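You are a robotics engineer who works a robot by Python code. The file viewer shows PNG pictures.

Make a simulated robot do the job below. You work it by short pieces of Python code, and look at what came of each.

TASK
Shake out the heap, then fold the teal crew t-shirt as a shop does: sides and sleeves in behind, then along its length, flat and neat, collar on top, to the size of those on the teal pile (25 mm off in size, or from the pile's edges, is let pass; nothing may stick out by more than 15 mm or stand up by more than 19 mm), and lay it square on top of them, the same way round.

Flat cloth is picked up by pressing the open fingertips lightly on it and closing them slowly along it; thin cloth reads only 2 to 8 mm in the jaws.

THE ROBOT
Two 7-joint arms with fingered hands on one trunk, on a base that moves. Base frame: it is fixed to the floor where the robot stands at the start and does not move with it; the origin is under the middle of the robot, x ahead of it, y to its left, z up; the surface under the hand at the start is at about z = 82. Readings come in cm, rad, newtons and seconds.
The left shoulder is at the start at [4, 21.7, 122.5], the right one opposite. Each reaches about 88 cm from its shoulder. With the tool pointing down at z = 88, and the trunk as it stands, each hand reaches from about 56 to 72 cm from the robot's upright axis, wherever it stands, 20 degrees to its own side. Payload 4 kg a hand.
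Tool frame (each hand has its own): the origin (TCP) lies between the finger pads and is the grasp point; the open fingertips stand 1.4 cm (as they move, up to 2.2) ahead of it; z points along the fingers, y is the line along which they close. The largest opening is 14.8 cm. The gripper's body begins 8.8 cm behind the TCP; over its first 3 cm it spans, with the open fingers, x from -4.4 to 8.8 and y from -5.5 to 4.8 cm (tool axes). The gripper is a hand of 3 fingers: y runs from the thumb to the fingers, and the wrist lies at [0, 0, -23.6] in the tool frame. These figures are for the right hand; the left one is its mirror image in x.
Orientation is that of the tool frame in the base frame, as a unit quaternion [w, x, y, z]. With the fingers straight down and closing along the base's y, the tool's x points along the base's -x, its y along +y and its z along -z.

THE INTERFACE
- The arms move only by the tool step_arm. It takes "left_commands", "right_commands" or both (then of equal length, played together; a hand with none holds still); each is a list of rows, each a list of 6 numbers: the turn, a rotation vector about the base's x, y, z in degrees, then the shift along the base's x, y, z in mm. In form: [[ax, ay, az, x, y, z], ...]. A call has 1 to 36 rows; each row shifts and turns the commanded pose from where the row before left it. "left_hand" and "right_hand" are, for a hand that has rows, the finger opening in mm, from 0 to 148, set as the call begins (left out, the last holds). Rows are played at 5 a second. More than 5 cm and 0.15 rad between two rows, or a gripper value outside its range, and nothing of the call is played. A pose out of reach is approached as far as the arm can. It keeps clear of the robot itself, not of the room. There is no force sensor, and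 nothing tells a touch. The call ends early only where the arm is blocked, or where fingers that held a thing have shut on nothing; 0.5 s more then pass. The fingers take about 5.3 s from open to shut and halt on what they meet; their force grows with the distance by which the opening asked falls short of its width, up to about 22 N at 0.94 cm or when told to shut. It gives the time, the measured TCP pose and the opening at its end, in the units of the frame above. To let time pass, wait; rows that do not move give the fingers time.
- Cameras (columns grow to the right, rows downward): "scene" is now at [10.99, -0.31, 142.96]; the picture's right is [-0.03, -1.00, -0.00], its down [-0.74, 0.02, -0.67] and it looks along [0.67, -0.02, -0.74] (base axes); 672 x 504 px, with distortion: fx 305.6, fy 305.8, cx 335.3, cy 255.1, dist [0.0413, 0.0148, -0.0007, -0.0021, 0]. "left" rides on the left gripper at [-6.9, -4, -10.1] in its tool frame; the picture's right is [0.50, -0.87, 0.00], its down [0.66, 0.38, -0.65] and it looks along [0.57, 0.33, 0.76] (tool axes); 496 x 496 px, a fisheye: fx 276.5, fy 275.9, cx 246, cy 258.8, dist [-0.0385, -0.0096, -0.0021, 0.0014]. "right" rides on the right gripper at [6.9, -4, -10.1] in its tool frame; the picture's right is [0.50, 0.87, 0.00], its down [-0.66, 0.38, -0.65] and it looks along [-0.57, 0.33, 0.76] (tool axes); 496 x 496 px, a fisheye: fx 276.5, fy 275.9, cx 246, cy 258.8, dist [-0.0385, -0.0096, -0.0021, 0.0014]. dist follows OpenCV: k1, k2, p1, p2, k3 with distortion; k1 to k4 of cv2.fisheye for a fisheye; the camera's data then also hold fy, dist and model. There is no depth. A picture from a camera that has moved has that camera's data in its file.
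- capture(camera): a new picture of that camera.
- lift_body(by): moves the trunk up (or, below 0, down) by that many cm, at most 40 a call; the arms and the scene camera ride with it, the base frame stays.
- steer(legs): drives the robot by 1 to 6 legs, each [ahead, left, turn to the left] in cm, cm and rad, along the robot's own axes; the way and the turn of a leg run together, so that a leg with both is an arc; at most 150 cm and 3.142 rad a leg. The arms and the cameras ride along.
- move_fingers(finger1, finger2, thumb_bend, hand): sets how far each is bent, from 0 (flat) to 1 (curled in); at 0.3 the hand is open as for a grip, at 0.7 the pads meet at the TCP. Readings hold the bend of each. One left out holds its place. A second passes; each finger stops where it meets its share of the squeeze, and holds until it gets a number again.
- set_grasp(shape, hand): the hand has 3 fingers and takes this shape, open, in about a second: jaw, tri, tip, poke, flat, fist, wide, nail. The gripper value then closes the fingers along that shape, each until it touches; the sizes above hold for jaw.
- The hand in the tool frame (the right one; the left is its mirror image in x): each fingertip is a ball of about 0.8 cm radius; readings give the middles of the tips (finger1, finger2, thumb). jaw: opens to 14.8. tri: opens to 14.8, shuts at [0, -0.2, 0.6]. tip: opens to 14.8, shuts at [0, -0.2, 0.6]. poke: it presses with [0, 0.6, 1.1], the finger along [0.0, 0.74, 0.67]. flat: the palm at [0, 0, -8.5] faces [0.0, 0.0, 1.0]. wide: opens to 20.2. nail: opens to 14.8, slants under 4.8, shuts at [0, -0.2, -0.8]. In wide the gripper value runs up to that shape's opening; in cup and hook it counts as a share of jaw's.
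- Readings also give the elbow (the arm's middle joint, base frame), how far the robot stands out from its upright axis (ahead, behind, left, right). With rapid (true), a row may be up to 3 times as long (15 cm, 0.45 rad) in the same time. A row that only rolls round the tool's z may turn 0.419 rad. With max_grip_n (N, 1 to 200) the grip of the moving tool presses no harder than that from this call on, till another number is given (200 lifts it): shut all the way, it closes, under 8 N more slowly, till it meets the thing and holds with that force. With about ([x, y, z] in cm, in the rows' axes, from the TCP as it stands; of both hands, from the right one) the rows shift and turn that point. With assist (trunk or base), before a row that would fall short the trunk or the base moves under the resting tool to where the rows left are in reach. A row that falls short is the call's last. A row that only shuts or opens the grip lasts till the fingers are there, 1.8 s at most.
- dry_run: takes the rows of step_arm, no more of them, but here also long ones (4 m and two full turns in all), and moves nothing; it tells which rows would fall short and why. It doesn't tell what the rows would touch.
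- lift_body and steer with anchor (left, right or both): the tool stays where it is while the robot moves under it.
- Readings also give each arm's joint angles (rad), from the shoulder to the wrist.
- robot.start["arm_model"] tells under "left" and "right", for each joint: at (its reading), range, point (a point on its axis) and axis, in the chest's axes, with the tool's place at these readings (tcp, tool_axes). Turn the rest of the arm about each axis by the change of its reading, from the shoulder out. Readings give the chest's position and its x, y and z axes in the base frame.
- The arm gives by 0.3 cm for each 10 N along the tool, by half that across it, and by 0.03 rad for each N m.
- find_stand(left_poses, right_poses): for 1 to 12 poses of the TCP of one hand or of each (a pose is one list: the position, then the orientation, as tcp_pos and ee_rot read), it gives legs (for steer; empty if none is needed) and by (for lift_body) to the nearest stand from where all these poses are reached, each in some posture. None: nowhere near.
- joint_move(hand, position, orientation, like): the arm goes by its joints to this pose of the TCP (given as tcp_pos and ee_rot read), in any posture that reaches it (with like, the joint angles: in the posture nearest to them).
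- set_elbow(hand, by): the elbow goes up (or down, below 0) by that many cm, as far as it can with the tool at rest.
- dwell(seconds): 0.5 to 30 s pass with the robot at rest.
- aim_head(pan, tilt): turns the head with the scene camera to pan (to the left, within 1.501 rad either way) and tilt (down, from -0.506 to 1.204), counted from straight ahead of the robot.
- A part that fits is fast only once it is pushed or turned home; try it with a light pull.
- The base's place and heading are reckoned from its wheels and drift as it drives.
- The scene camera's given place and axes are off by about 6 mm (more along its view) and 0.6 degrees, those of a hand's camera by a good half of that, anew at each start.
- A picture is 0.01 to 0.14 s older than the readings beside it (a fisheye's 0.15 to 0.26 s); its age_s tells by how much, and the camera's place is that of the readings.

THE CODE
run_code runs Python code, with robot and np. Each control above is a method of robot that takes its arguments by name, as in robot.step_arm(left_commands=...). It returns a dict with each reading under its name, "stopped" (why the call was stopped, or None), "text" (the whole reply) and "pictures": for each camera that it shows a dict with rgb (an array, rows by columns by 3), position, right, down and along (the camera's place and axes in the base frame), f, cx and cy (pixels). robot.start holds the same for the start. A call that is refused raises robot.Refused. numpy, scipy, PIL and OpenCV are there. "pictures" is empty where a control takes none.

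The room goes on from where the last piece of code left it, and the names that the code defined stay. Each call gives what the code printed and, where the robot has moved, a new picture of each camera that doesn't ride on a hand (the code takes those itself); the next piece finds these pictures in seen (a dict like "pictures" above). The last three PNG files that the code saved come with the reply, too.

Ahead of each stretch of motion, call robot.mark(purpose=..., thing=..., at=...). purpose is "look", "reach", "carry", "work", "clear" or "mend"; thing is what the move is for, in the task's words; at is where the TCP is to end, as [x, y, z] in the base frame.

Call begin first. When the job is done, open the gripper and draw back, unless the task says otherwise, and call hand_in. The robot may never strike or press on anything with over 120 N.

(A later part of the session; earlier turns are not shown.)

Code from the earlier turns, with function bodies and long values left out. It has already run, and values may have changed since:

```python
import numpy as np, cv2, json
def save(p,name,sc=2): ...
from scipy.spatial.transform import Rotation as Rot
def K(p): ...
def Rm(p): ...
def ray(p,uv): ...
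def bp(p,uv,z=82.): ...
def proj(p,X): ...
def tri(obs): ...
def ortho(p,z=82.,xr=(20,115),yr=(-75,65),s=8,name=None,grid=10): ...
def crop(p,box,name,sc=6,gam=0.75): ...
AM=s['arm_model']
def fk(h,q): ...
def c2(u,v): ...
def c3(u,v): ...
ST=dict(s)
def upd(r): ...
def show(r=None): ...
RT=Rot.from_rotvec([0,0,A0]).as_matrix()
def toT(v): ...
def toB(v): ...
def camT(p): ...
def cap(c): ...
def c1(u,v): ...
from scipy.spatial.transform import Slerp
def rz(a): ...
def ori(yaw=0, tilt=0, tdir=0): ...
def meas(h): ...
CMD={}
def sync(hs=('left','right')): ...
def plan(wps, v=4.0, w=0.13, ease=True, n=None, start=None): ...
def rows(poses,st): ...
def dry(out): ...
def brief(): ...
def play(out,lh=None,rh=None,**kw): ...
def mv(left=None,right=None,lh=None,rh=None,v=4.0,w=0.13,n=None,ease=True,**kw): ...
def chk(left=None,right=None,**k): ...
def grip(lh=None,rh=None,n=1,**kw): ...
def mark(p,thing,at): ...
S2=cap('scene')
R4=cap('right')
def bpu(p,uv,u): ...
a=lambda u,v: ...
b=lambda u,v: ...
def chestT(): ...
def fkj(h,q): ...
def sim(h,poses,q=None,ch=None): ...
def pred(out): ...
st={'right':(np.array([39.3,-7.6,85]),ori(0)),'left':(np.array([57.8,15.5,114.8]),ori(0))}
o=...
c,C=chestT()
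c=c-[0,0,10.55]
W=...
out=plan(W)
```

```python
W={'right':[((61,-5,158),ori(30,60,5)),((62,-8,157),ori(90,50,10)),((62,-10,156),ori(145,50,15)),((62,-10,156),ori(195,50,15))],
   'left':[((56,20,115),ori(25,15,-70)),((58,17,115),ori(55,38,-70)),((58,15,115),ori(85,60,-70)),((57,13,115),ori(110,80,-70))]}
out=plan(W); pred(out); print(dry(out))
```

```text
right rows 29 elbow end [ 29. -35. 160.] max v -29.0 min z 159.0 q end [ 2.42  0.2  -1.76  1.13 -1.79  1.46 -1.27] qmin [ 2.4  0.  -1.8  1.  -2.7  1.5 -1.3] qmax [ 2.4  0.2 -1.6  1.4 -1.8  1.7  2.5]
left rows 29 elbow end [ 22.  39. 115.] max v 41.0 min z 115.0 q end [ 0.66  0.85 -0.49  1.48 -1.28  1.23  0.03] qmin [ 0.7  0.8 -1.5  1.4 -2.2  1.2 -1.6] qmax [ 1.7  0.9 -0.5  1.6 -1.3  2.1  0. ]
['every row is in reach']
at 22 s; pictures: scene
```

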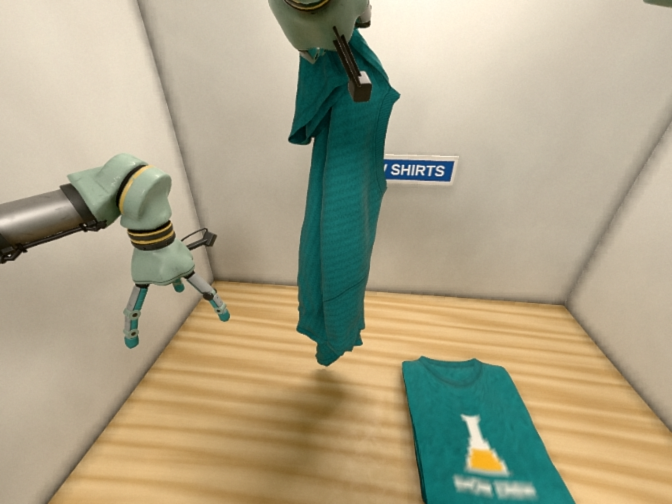

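```python
W['left']=[((57,19,115),ori(25,15,-70)),((60,15,115),ori(55,38,-70)),((60,13,115),ori(85,60,-70)),((59,12,115),ori(110,80,-70))]
pred(plan(W))
mark('reach','free shoulder of the teal t-shirt',(61,-4,116))
mv(**W,lh=70); brief()
robot.dwell(seconds=1.0)
S3=cap('scene'); L3=cap('left'); 
crop(S3,(230,0,490,400),'s.png',3,0.65); crop(L3,(0,0,496,496),'l.png',2.2,0.7)
```

```text
right rows 29 elbow end [ 29. -35. 160.] max v -29.0 min z 159.0 q end [ 2.42  0.2  -1.76  1.13 -1.79  1.46 -1.27] qmin [ 2.4  0.  -1.8  1.  -2.7  1.5 -1.3] qmax [ 2.4  0.2 -1.6  1.4 -1.8  1.7  2.5]
left rows 29 elbow end [ 24.  37. 114.] max v 40.0 min z 114.0 q end [ 0.7   0.77 -0.46  1.4  -1.37  1.29  0.03] qmin [ 0.7  0.8 -1.5  1.4 -2.2  1.3 -1.6] qmax [ 1.7  0.9 -0.5  1.6 -1.4  2.1  0. ]
left tcp [ 58.99  11.96 115.08] err [-0.01 -0.04  0.08] z-axis [ 0.33 -0.93 -0.18] w 7.0 elbow [ 23.  37. 114.] q [0.7, 0.784, -0.461, 1.431, -1.36, 1.278, 0.044]
right tcp [ 61.88 -10.   156.17] err [-0.12 -0.    0.17] z-axis [ 0.74  0.19 -0.65] w 0.0 elbow [ 28. -35. 160.] q [2.433, 0.195, -1.758, 1.134, -1.796, 1.485, -1.264]
base [-0.1 -9.1] 0.001 chest z 132.97 t 28.3 stopped None
at 30 s; pictures: scene, s.png, l.png
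```

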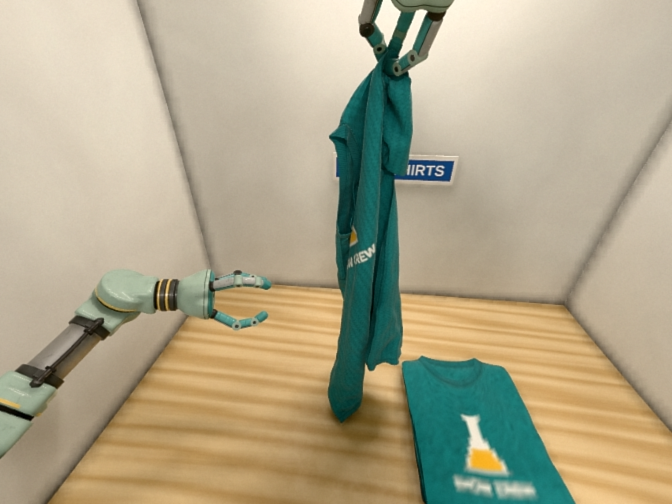

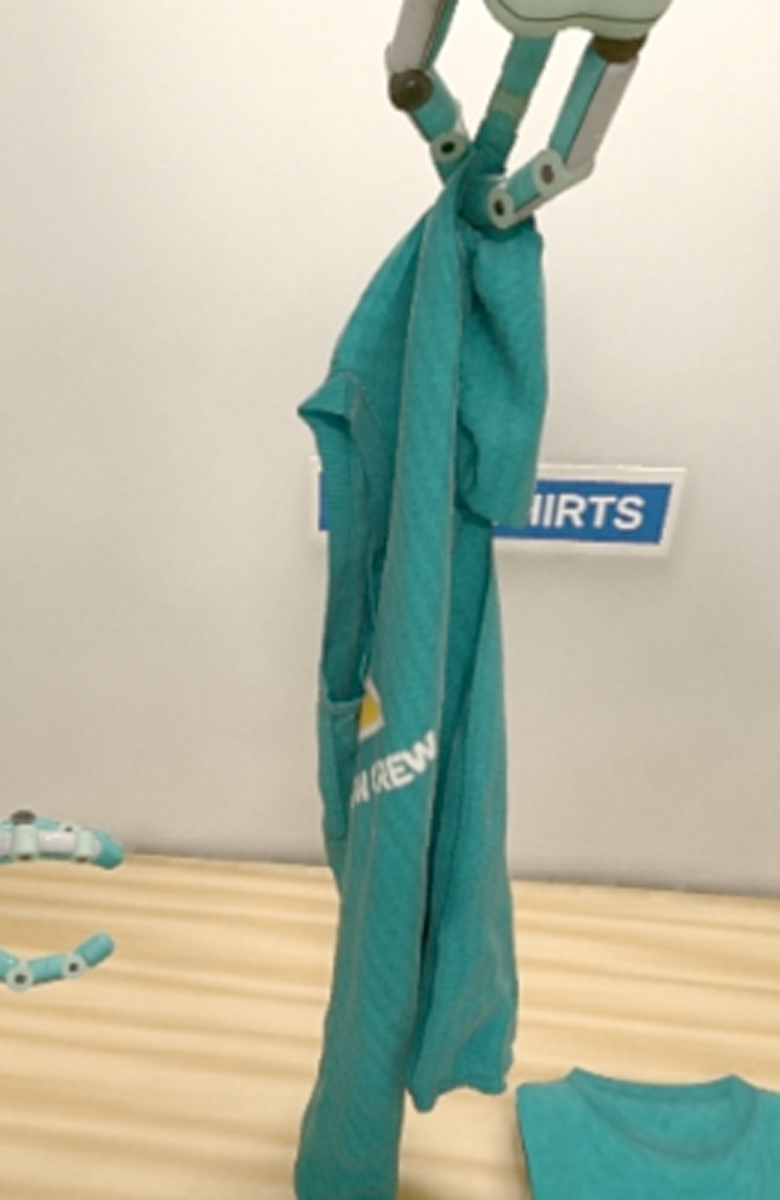

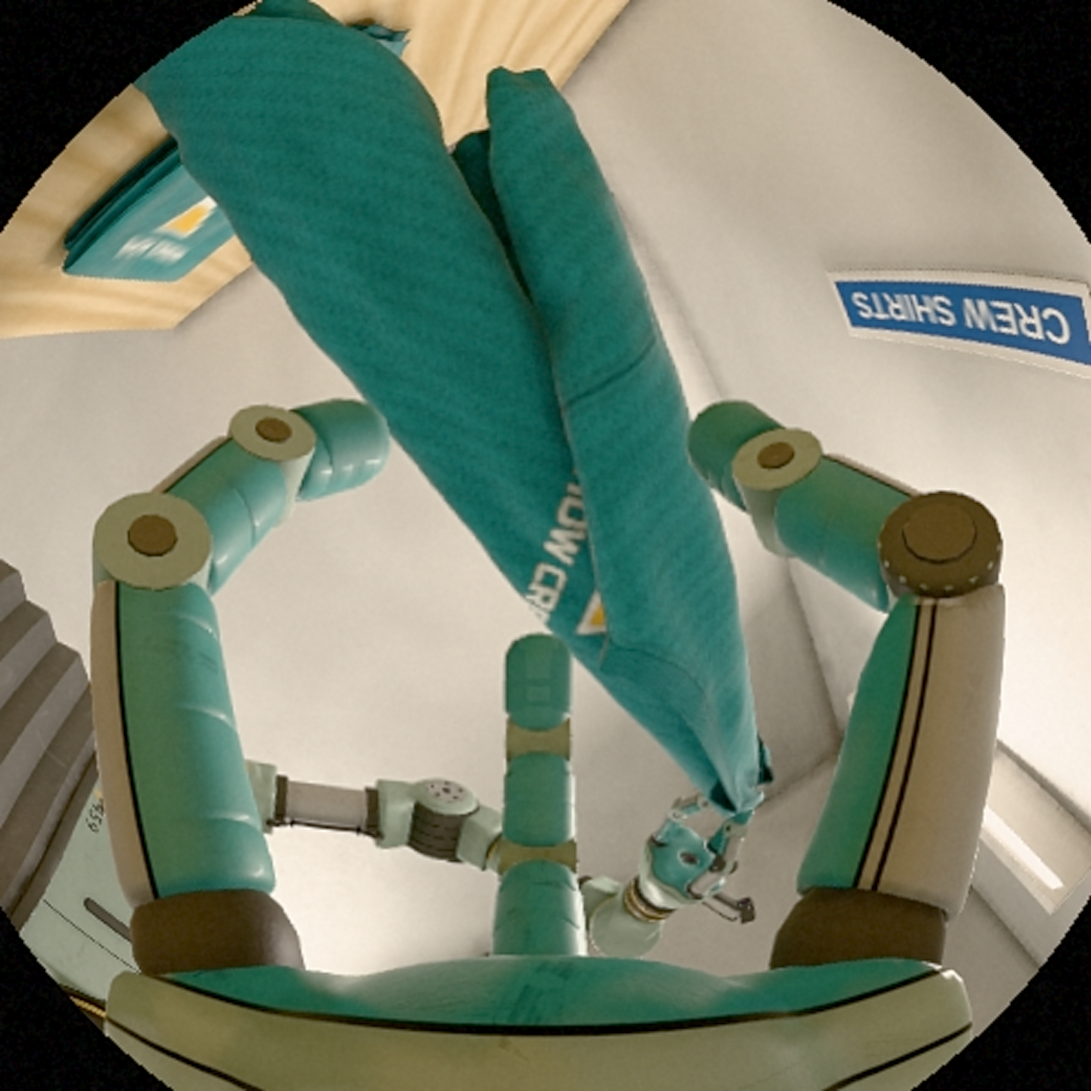

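```python
S3=cap('scene'); L3=cap('left')
crop(S3,(310,190,420,330),'s.png',8,0.55); crop(L3,(190,20,360,380),'l.png',3.4,0.55)
print(L3['position'])
```

```text
[ 59.09332035  23.77371427 110.03      ]
at 30 s; pictures: s.png, l.png
```

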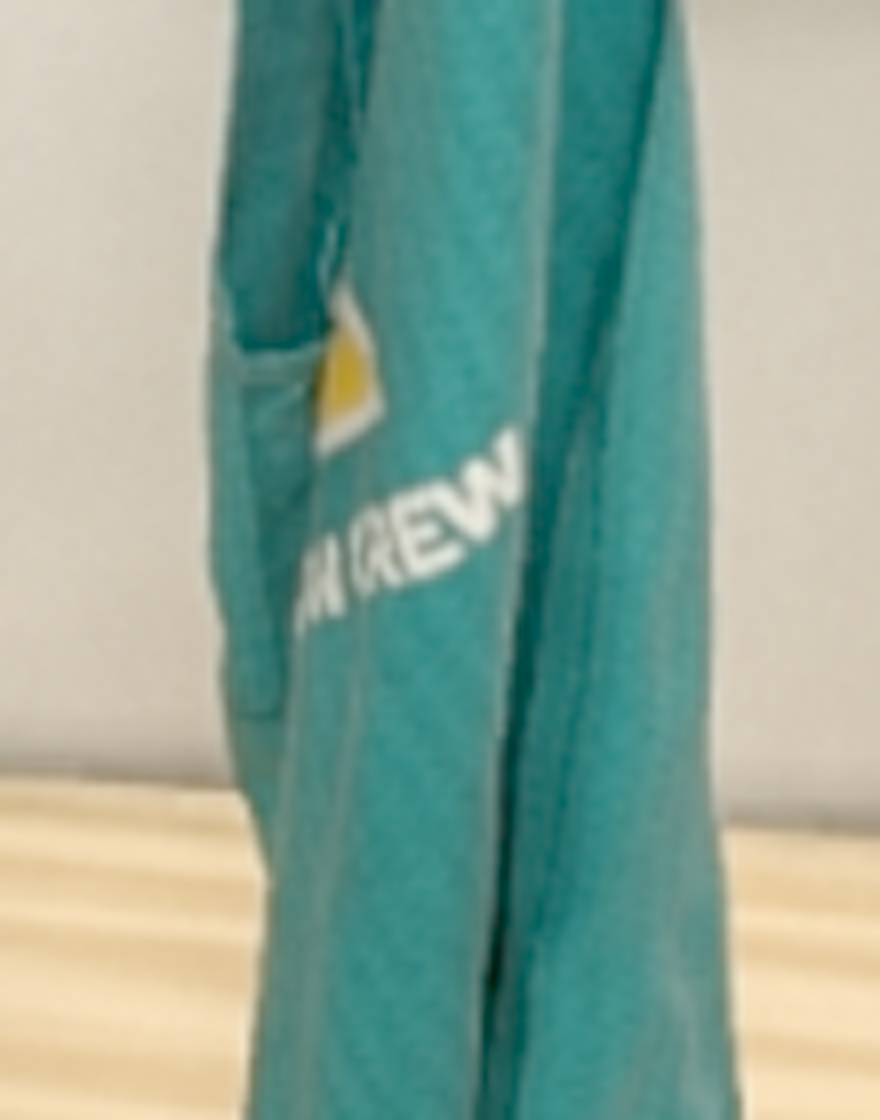

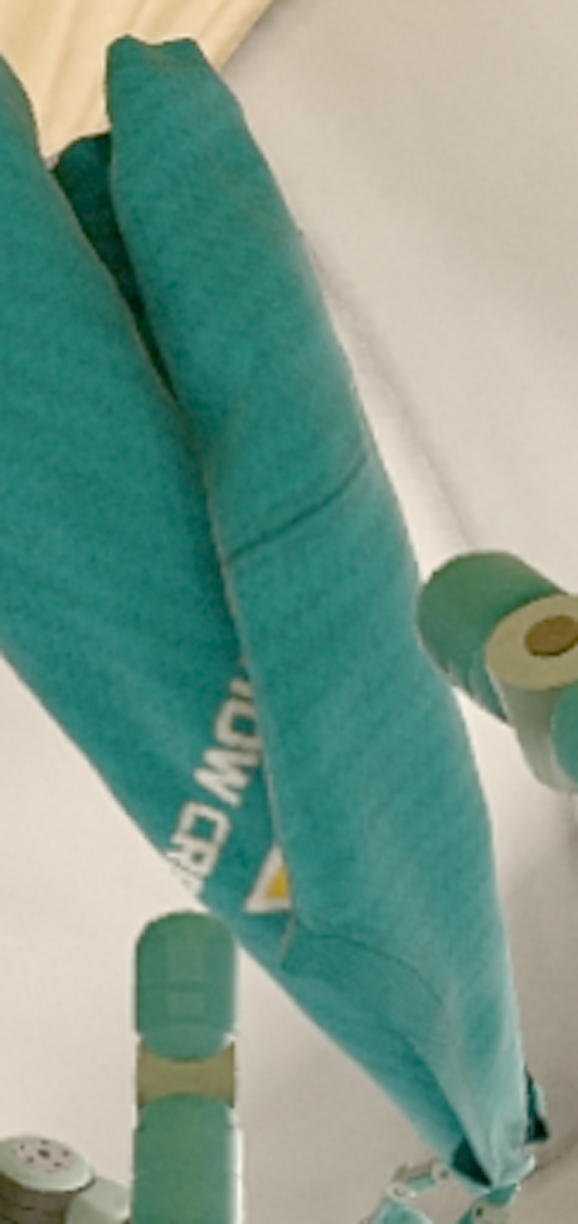

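```python
a=lambda u,v:(310+u/8,190+v/8); b=lambda u,v:(190+u/3.4,20+v/3.4)
print('seam at edge',tri([(S3,a(240,712)),(L3,b(226,558))]))
print('collar end',tri([(S3,a(238,352)),(L3,b(285,968))]))
print('collar base',tri([(S3,a(243,392)),(L3,b(296,918))]))
print('flask corner',tri([(S3,a(384,412)),(L3,b(248,912))]))
print('W',tri([(S3,a(322,578)),(L3,b(218,780))]))
print('neck top',tri([(S3,(230+298/3,410/3)),(L3,b(490,1185))]))
for v in (-8,-5,-2):
    d=ray(L3,[b(226,558),b(365,458),b(125,38),b(190,40),b(205,460)]); o=L3['position']; print(v,(o+d*((v-o[1])/d[:,1])[:,None]).round(1).tolist())
print(bpu(S3,[[343,422]],55),bpu(S3,[[343,422]],60))
```

```text
seam at edge (array([ 63.97454929,  -3.97696409, 117.01366374]), [0.74, 0.74])
collar end (array([ 58.41832552,  -4.34929171, 131.0876577 ]), [0.43, 0.43])
collar base (array([ 59.74018751,  -4.3398734 , 129.39898315]), [0.42, 0.42])
flask corner (array([ 58.2903321 ,  -7.45602401, 129.94379246]), [0.33, 0.33])
W (array([ 60.11596223,  -6.21118434, 124.09573407]), [0.59, 0.59])
neck top (array([ 60.83394202,  -2.31796148, 146.61162277]), [0.13, 0.13])
-8 [[64.2, -8.0, 117.3], [70.5, -8.0, 116.7], [71.0, -8.0, 98.2], [73.1, -8.0, 99.3], [65.3, -8.0, 113.9]]
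-5 [[63.7, -5.0, 116.6], [69.4, -5.0, 116.0], [69.9, -5.0, 99.3], [71.8, -5.0, 100.3], [64.7, -5.0, 113.5]]
-2 [[63.2, -2.0, 115.9], [68.3, -2.0, 115.4], [68.8, -2.0, 100.4], [70.5, -2.0, 101.3], [64.1, -2.0, 113.2]]
[[55.         -5.68684163 81.44228519]] [[60.         -5.42160299 72.73249533]]
at 30 s; pictures: none, as the robot has not moved
```

```python
W={'left':[((58,6,117),ori(127,85,-53)),((59,0.5,118),ori(142,88,-38))]}
pred(plan(W)); mv(**W,lh=45,v=3); brief()
S4=cap('scene'); L4=cap('left')
crop(S4,(270,190,420,340),'s.png',7,0.55); crop(L4,(0,0,496,496),'l.png',2.2,0.6)
print(ST['left_fingertips'])
```

```text
left rows 7 elbow end [ 21.  30. 105.] max v 37.0 min z 105.0 q end [ 0.46  0.52 -0.45  2.06 -2.67  0.72  1.5 ] qmin [ 0.5  0.5 -0.5  1.5 -2.7  0.6  0.1] qmax [ 0.7  0.8 -0.4  2.1 -1.4  1.2  1.5]
left tcp [ 58.92   0.49 118.1 ] err [-0.08 -0.01  0.1 ] z-axis [ 0.79 -0.62 -0.04] w 4.58 elbow [ 21.  29. 104.] q [0.438, 0.489, -0.387, 2.082, -2.651, 0.78, 1.422]
right tcp [ 61.86  -9.97 156.14] err [-0.14  0.03  0.14] z-axis [ 0.74  0.19 -0.65] w 0.0 elbow [ 28. -35. 160.] q [2.433, 0.19, -1.758, 1.129, -1.794, 1.487, -1.267]
base [-0.1 -9.1] 0.001 chest z 132.9 t 31.6 stopped None
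[[-2.56, 1.49, 0.62], [2.59, 1.56, 0.57], [0.01, -3.1, 0.63]]
at 32 s; pictures: scene, s.png, l.png
```

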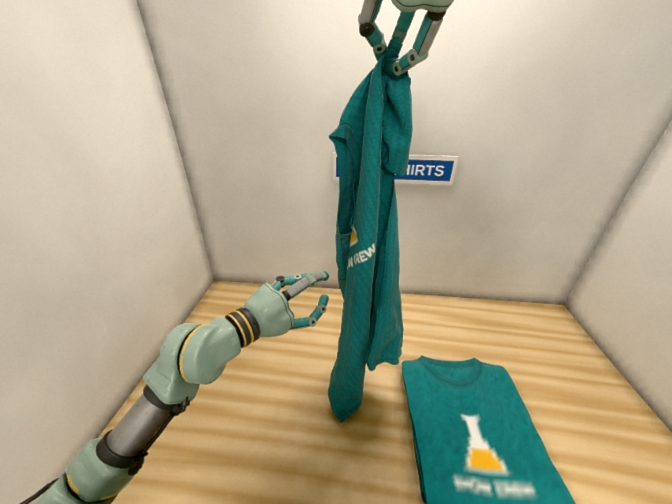

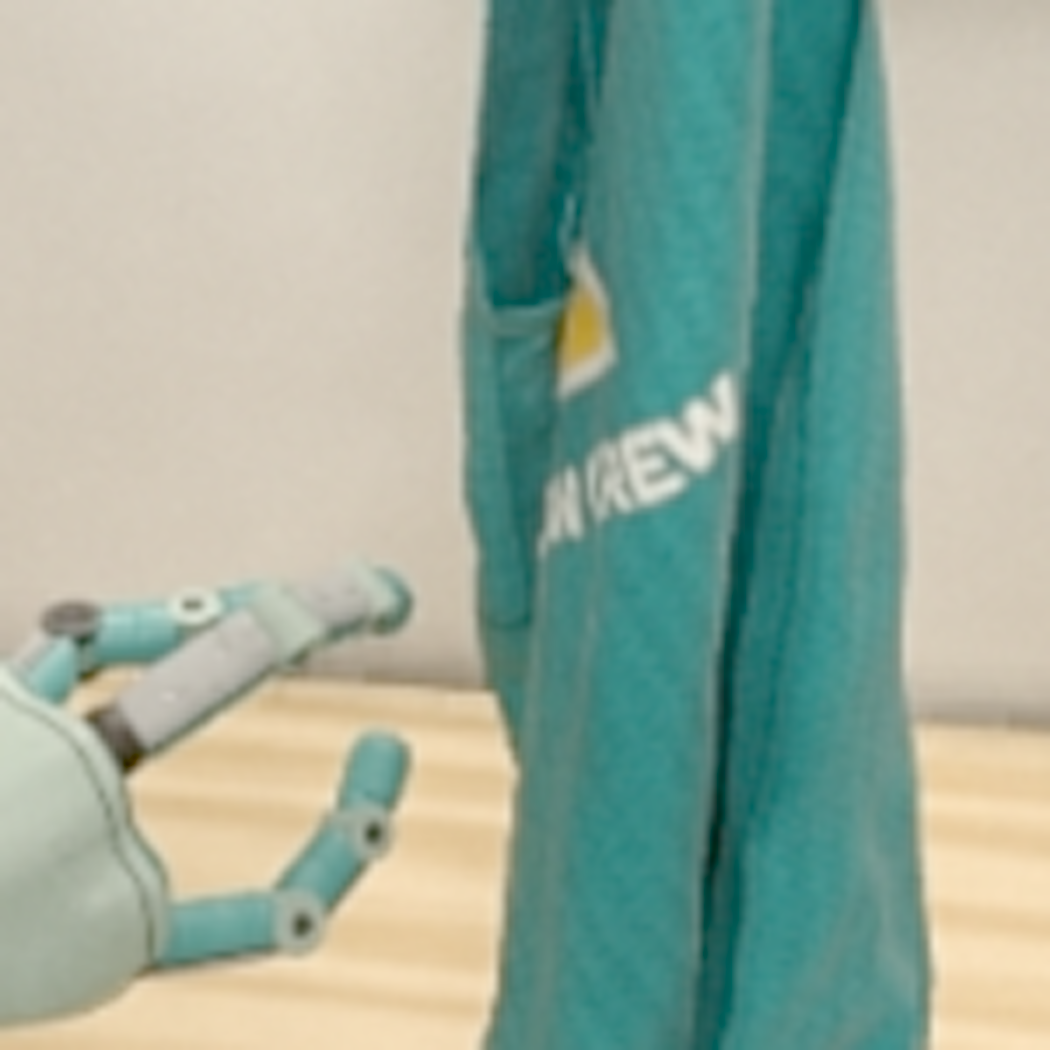

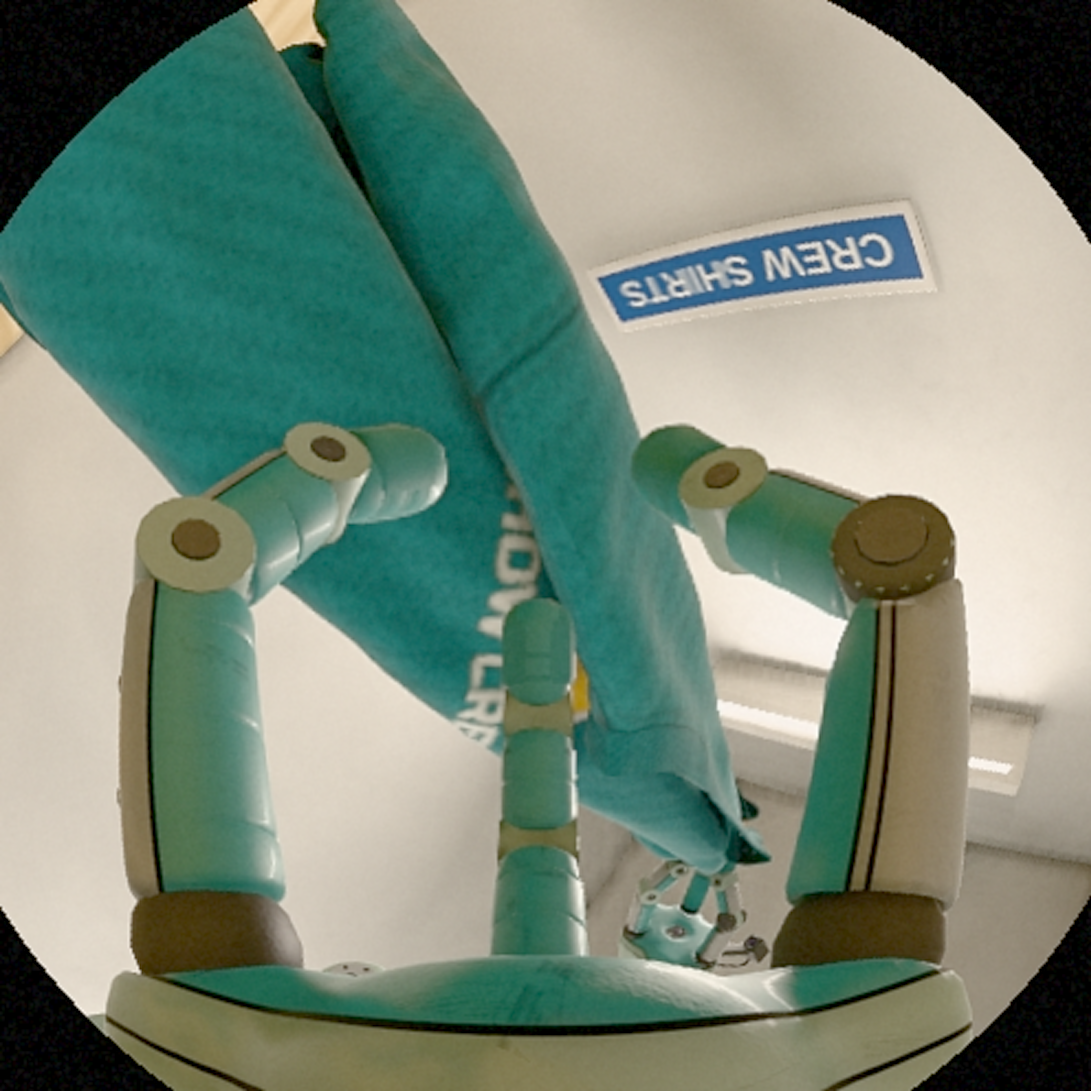

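```python
def tips(h):
    p,Rr=meas(h); return np.array(ST[h+'_fingertips'])@Rr.T+p
print(tips('left').round(1), (proj(S4,tips('left'))-[270,190])*7)
print(proj(L4,tips('left'))*2.2)
e=lambda u,v:(u/2.2,v/2.2); a4=lambda u,v:(270+u/7,190+v/7)
print(tri([(L3,b(226,558)),(L4,e(479,397))]),tri([(S4,a4(490,622)),(L4,e(479,397))]),tri([(S4,a4(490,622)),(L4,e(479,397)),(L3,b(226,558))]))
print('far seam',tri([(L3,b(365,458)),(L4,e(583,310))]))
print('O of SHOW',tri([(L3,b(240,728)),(L4,e(517,565))]))
```

```text
[[ 58.4  -1.  115.5]
 [ 58.5  -1.1 120.7]
 [ 61.3   2.5 118.1]] [[373.35248462 798.3378105 ]
 [374.61083333 651.82646694]
 [263.94142111 657.12611315]]
[[415.75138236 476.78246034]
 [537.84370012 630.03307745]
 [670.47322335 474.20543412]]
(array([ 63.73164217,  -5.26826397, 116.70175261]), [0.02, 0.02]) (array([ 63.78343974,  -4.29966511, 117.13867874]), [0.85, 0.85]) (array([ 63.73942951,  -4.32572196, 116.8951984 ]), [1.06, 0.66, 0.44])
far seam (array([ 69.21308876,  -4.69492389, 116.36263037]), [0.4, 0.4])
O of SHOW (array([ 61.3767634 ,  -5.50854264, 121.9700523 ]), [0.05, 0.05])
at 32 s; pictures: none, as the robot has not moved
```

```python
mv(left=[((62.0,-4.7,117.6),None),((66.2,-4.9,117.6),None)],v=1.5); brief()
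S5=cap('scene'); L5=cap('left')
crop(S5,(270,190,420,340),'s.png',7,0.55); crop(L5,(0,0,496,496),'l.png',2.2,0.6)
```

```text
left tcp [ 66.17  -4.98 117.75] err [-0.03 -0.08  0.15] z-axis [ 0.79 -0.62 -0.04] w 4.58 elbow [ 26.  23. 106.] q [0.607, 0.321, -0.482, 1.792, -2.649, 0.712, 1.349]
right tcp [ 61.85 -10.07 156.15] err [-0.15 -0.07  0.15] z-axis [ 0.74  0.19 -0.65] w 0.0 elbow [ 28. -35. 160.] q [2.435, 0.192, -1.758, 1.134, -1.796, 1.487, -1.264]
base [-0.1 -9.1] 0.001 chest z 132.95 t 34.1 stopped None
at 35 s; pictures: scene, s.png, l.png
```

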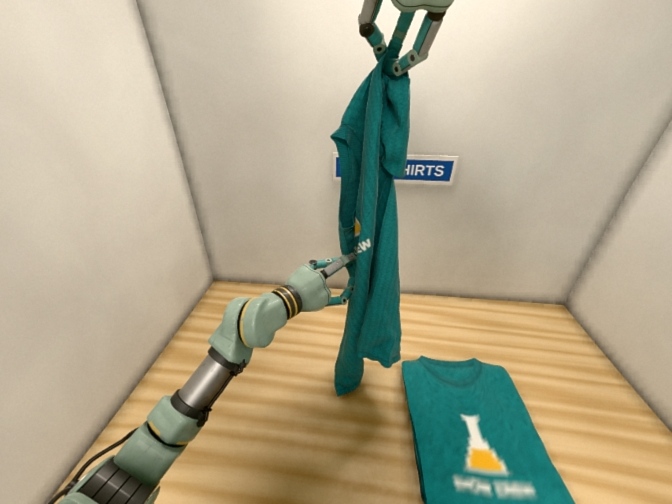

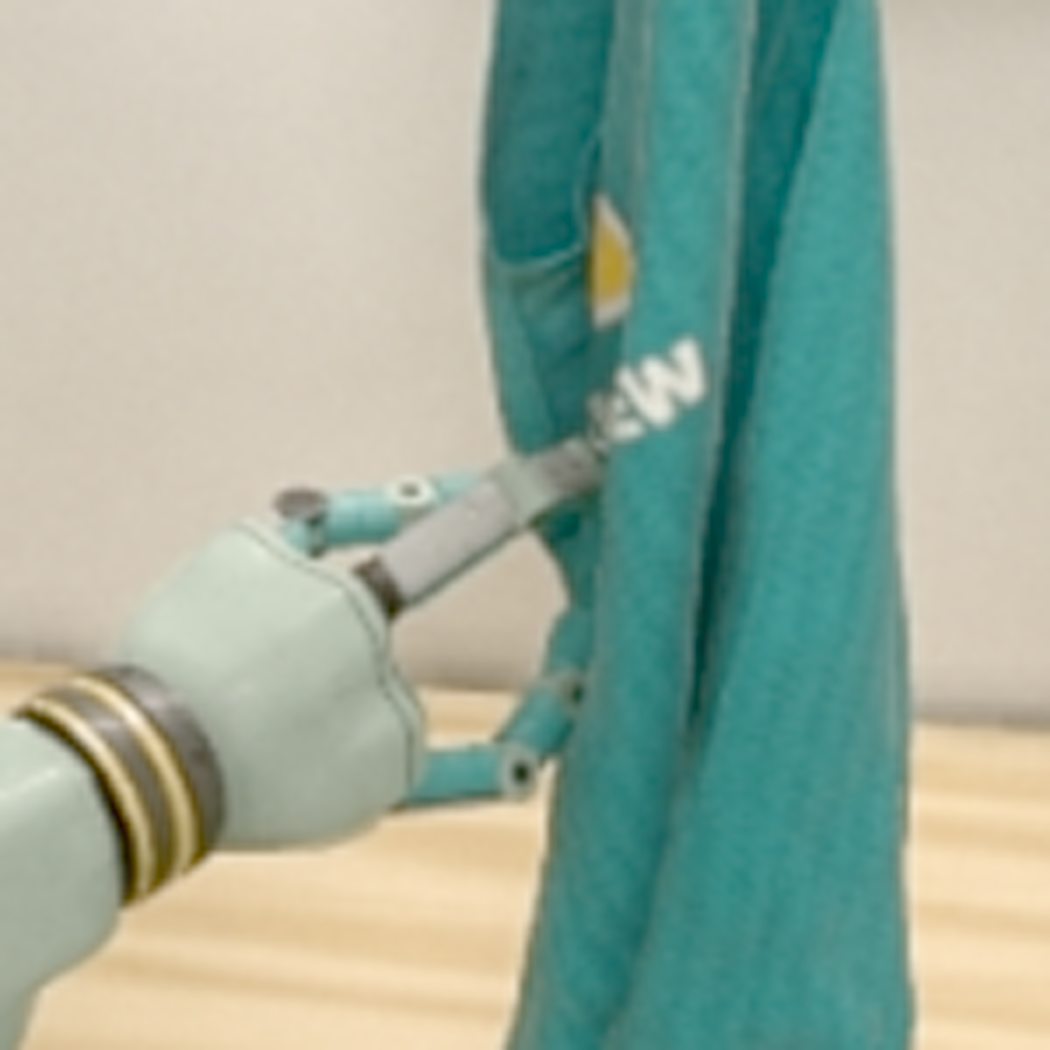

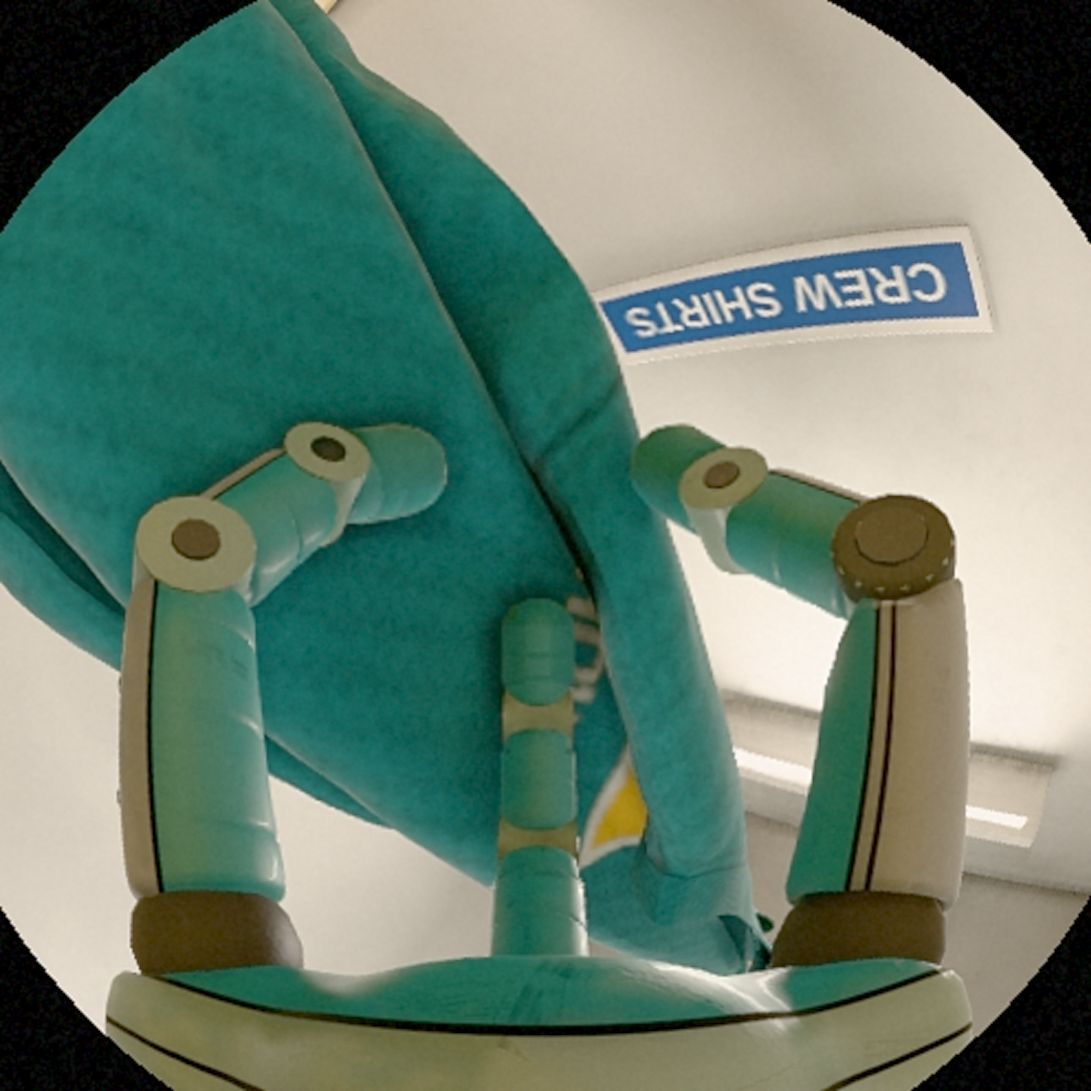

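```python
S5=cap('scene'); L5=cap('left')
crop(S5,(325,210,385,300),'s.png',12,0.5); crop(L5,(200,130,350,430),'l.png',4,0.5)
p,Rr=meas('left'); print(tips('left').round(1))
d=ray(L5,[e(535,463),e(622,385),e(600,590),e(660,872)]); o=L5['position']
for t in (12,14,16,18,20):
    X=o+d*t; print(t,X.round(1).tolist(),((proj(S5,X)+[1.2,-6]-[325,210])*12).round(0).tolist())
```

```text
[[ 65.7  -6.5 115.2]
 [ 65.7  -6.6 120.3]
 [ 68.6  -2.9 117.7]]
12 [[67.0, -4.5, 116.0], [68.8, -3.1, 115.6], [65.9, -3.5, 118.4], [61.9, -1.0, 121.7]] [[238.0, 744.0], [174.0, 702.0], [180.0, 667.0], [12.0, 631.0]]
14 [[68.0, -6.0, 116.8], [70.2, -4.4, 116.3], [66.8, -4.8, 119.6], [62.2, -2.0, 123.5]] [[323.0, 680.0], [247.0, 633.0], [259.0, 587.0], [68.0, 537.0]]
16 [[69.1, -7.5, 117.6], [71.5, -5.7, 117.1], [67.7, -6.1, 120.9], [62.4, -2.9, 125.3]] [[408.0, 616.0], [318.0, 566.0], [337.0, 508.0], [125.0, 441.0]]
18 [[70.1, -9.0, 118.5], [72.9, -6.9, 117.8], [68.5, -7.5, 122.1], [62.6, -3.8, 127.0]] [[491.0, 553.0], [388.0, 500.0], [416.0, 428.0], [184.0, 342.0]]
20 [[71.2, -10.5, 119.3], [74.2, -8.2, 118.5], [69.4, -8.8, 123.3], [62.8, -4.7, 128.8]] [[574.0, 491.0], [457.0, 435.0], [495.0, 349.0], [244.0, 240.0]]
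at 35 s; pictures: s.png, l.png
```

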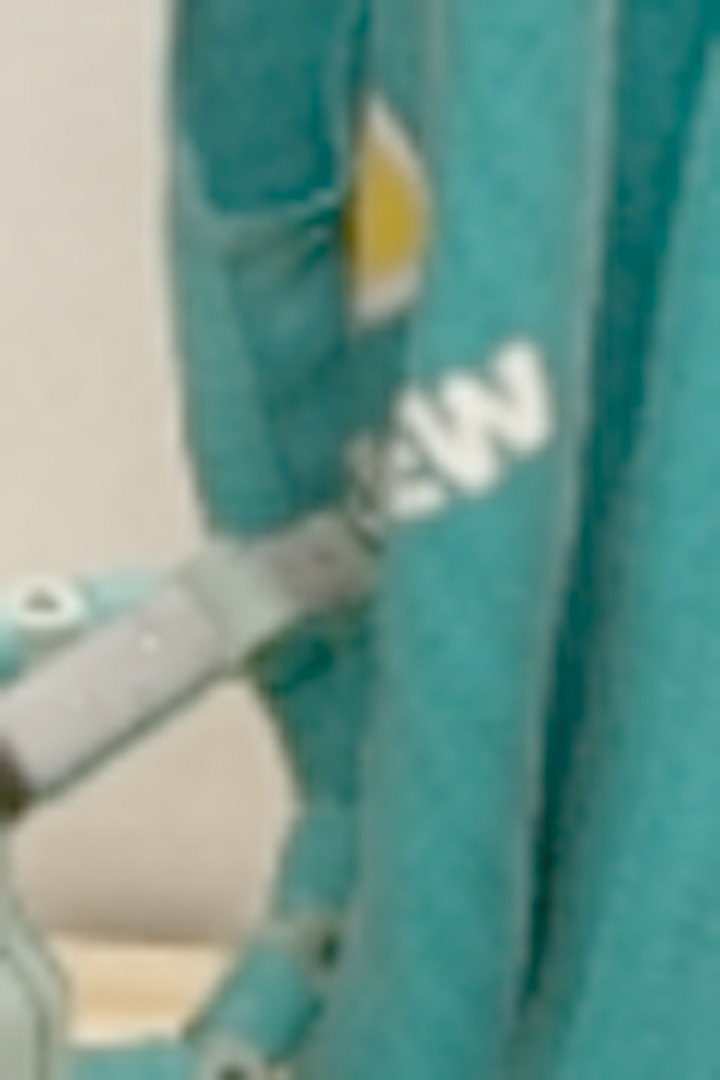

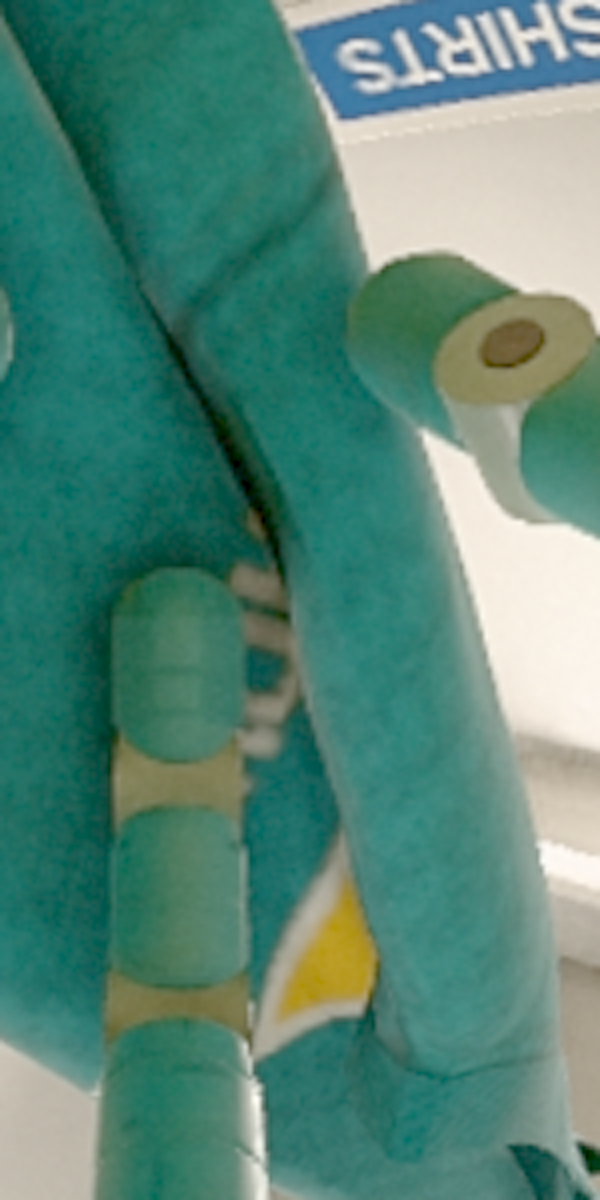

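```python
mark('reach','free shoulder of the teal t-shirt',(66,-4.6,118))
mv(left=[((65.3,-4.6,124.5),None)],v=1.6); brief()
S6=cap('scene'); L6=cap('left')
crop(S6,(270,170,420,320),'s.png',7,0.55); crop(L6,(0,0,496,496),'l.png',2.2,0.6)
```

```text
left tcp [ 65.24  -4.73 124.59] err [-0.06 -0.13  0.09] z-axis [ 0.79 -0.62 -0.04] w 4.58 elbow [ 29.  23. 108.] q [0.712, 0.335, -0.461, 1.906, -2.747, 0.925, 1.431]
right tcp [ 61.87 -10.07 156.14] err [-0.13 -0.07  0.14] z-axis [ 0.74  0.19 -0.65] w 0.0 elbow [ 28. -35. 160.] q [2.435, 0.192, -1.758, 1.133, -1.796, 1.487, -1.265]
base [-0.1 -9.1] 0.001 chest z 132.93 t 37.0 stopped None
at 38 s; pictures: scene, s.png, l.png
```

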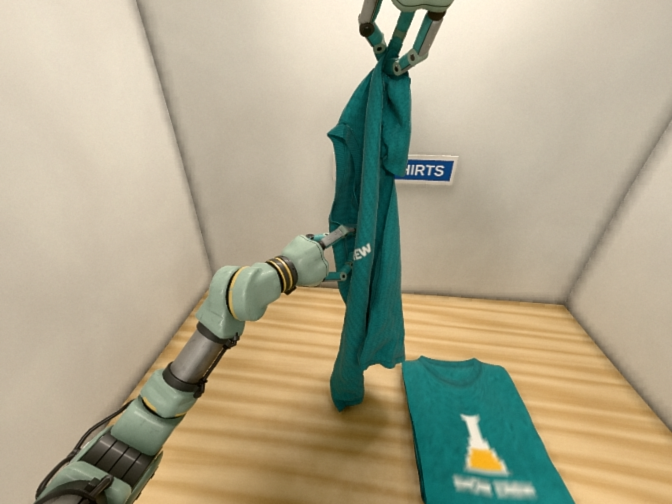

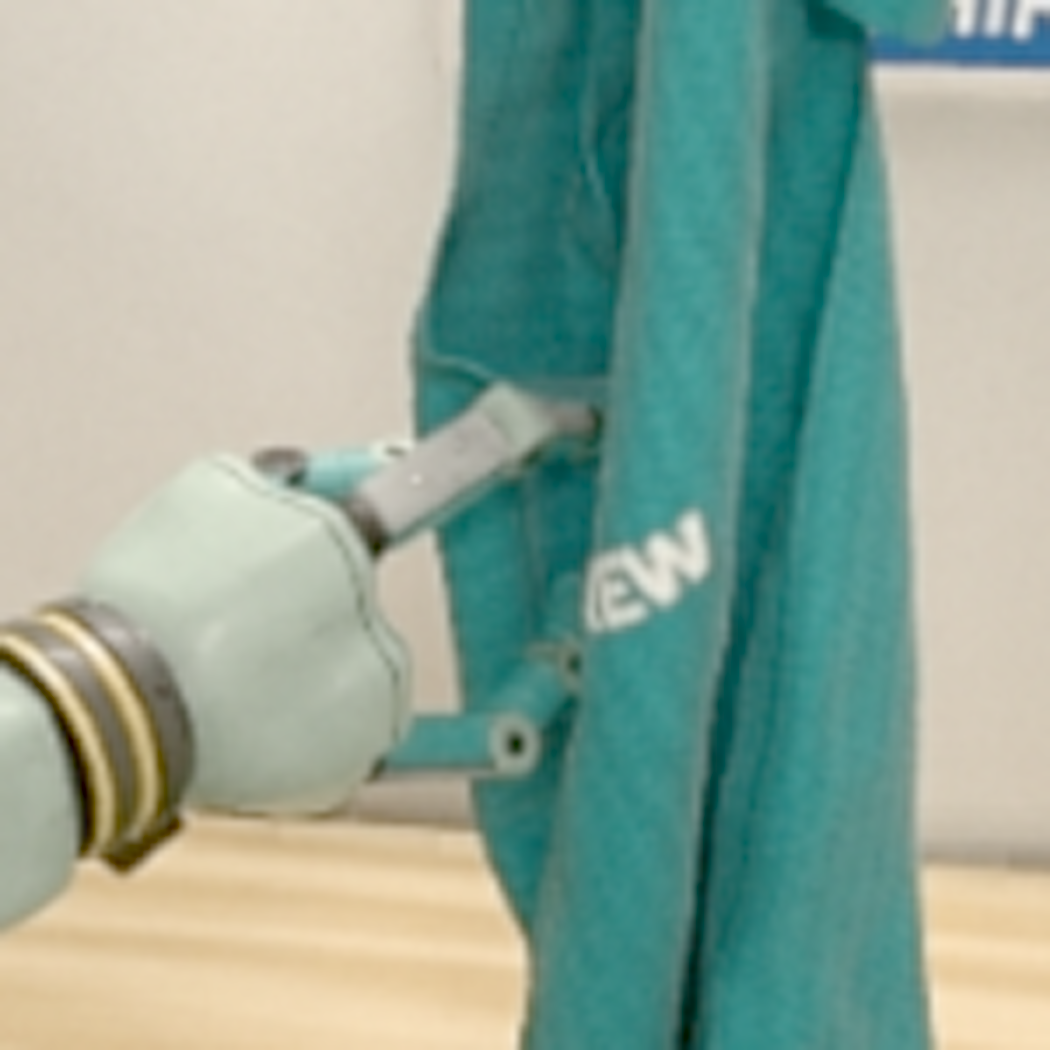

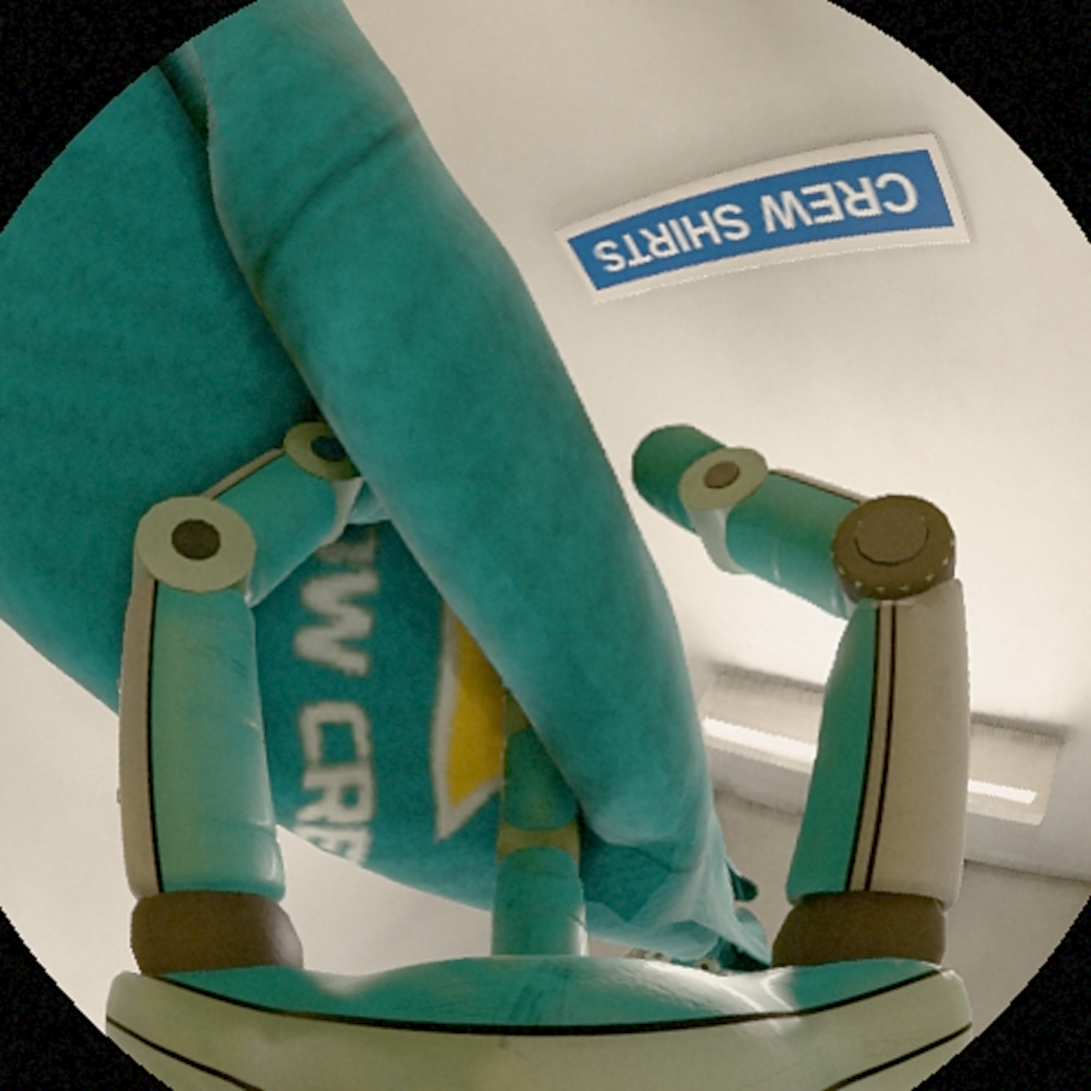

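```python
mv(left=[((66.3,-3.9,117.8),None)],v=1.6); brief()
L7=cap('left'); crop(L7,(0,0,496,496),'l.png',2.2,0.6)
```

```text
left tcp [ 66.23  -3.99 117.86] err [-0.07 -0.09  0.06] z-axis [ 0.79 -0.62 -0.04] w 4.58 elbow [ 26.  24. 106.] q [0.609, 0.349, -0.483, 1.794, -2.62, 0.7, 1.353]
right tcp [ 61.87 -10.07 156.14] err [-0.13 -0.07  0.14] z-axis [ 0.74  0.19 -0.65] w 0.0 elbow [ 28. -35. 160.] q [2.433, 0.194, -1.758, 1.136, -1.796, 1.487, -1.262]
base [-0.1 -9.1] 0.001 chest z 133.0 t 40.0 stopped None
at 40 s; pictures: scene, l.png
```

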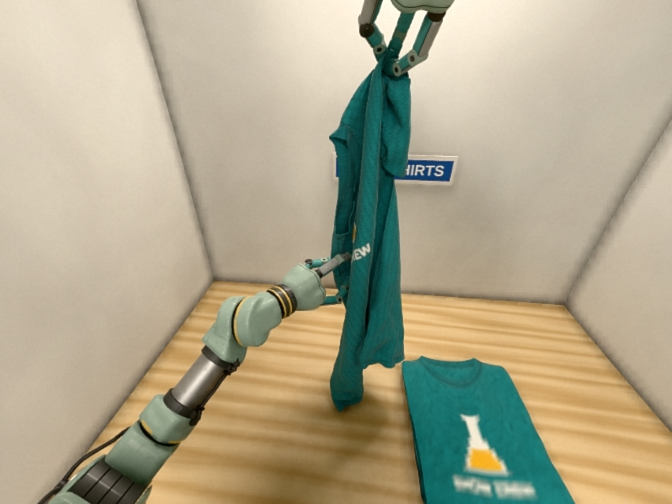

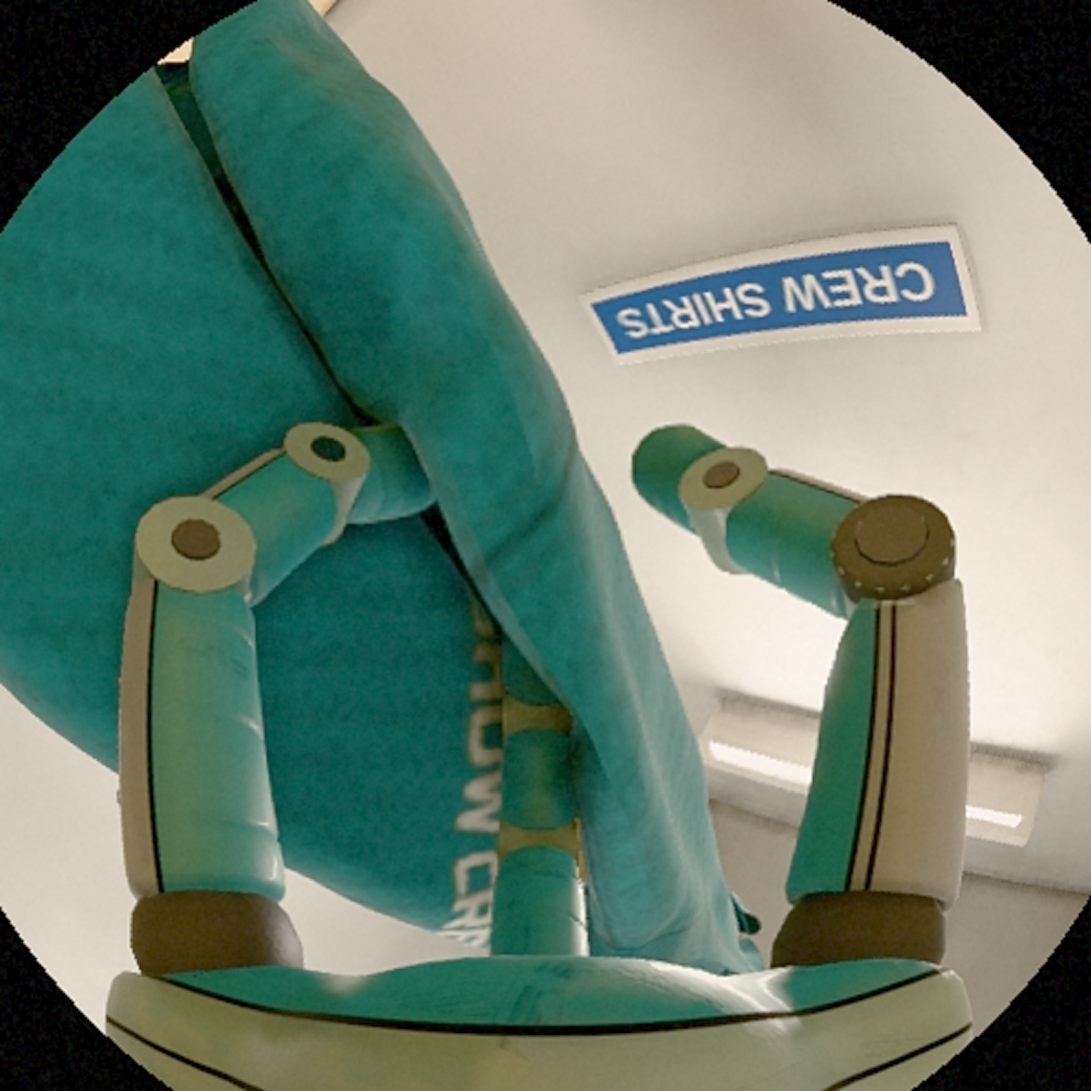

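```python
grip(lh=0); print(ST['left_grip_width'],ST['left_fingertips'])
L8=cap('left'); crop(L8,(0,0,496,496),'l.png',2,0.6)
def arc(t):
    a=np.radians(9+81*t); c=np.array([64,-7,137])*(1-t)+np.array([60,-6,156])*t
    d=np.array([2.2*(1-t),0,0])+ (19.2)*np.array([0,np.sin(a),-np.cos(a)])
    return c+d,c-d
Ls=Slerp([0,1],Rot.from_matrix([CMD['left'][1],ori(90,55,0)])); Rs=Slerp([0,1],Rot.from_matrix([CMD['right'][1],ori(180,55,0)]))
W={'left':[(arc(t)[0],Ls(t).as_matrix()) for t in (.25,.5,.75,1)],'right':[(arc(t)[1],Rs(t).as_matrix()) for t in (.25,.5,.75,1)]}
print([ (a[0].round(1),b[0].round(1)) for a,b in zip(W['left'],W['right'])])
out=plan(W); pred(out); print(dry(out))
```

```text
0.0 [[-0.61, 0.67, 0.77], [0.78, 0.62, 0.65], [-0.04, -0.72, 0.76]]
[(array([ 64.6,   2.6, 125. ]), array([ 61.4, -16.1, 158.5])), (array([ 63.1,   8.1, 134. ]), array([ 60.9, -21.1, 159. ])), (array([ 61.6,  11.8, 144.6]), array([ 60.4, -24.3, 157.9])), (array([ 60. ,  13.2, 156. ]), array([ 60. , -25.2, 156. ]))]
left rows 14 elbow end [ 29.  32. 152.] max v 37.0 min z 107.0 q end [ 2.18  0.62 -1.28  1.49 -2.52  2.    0.16] qmin [ 0.6  0.4 -1.3  1.5 -2.7  0.7  0.2] qmax [ 2.2  0.8 -0.5  2.  -2.5  2.   1.3]
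right rows 14 elbow end [ 24. -45. 160.] max v -35.0 min z 160.0 q end [ 2.53  0.49 -1.88  1.48 -1.98  1.5  -1.03] qmin [ 2.4  0.2 -1.9  1.1 -2.   1.5 -1.3] qmax [ 2.5  0.5 -1.8  1.5 -1.8  1.5 -1. ]
['every row is in reach']
at 44 s; pictures: scene, l.png
```

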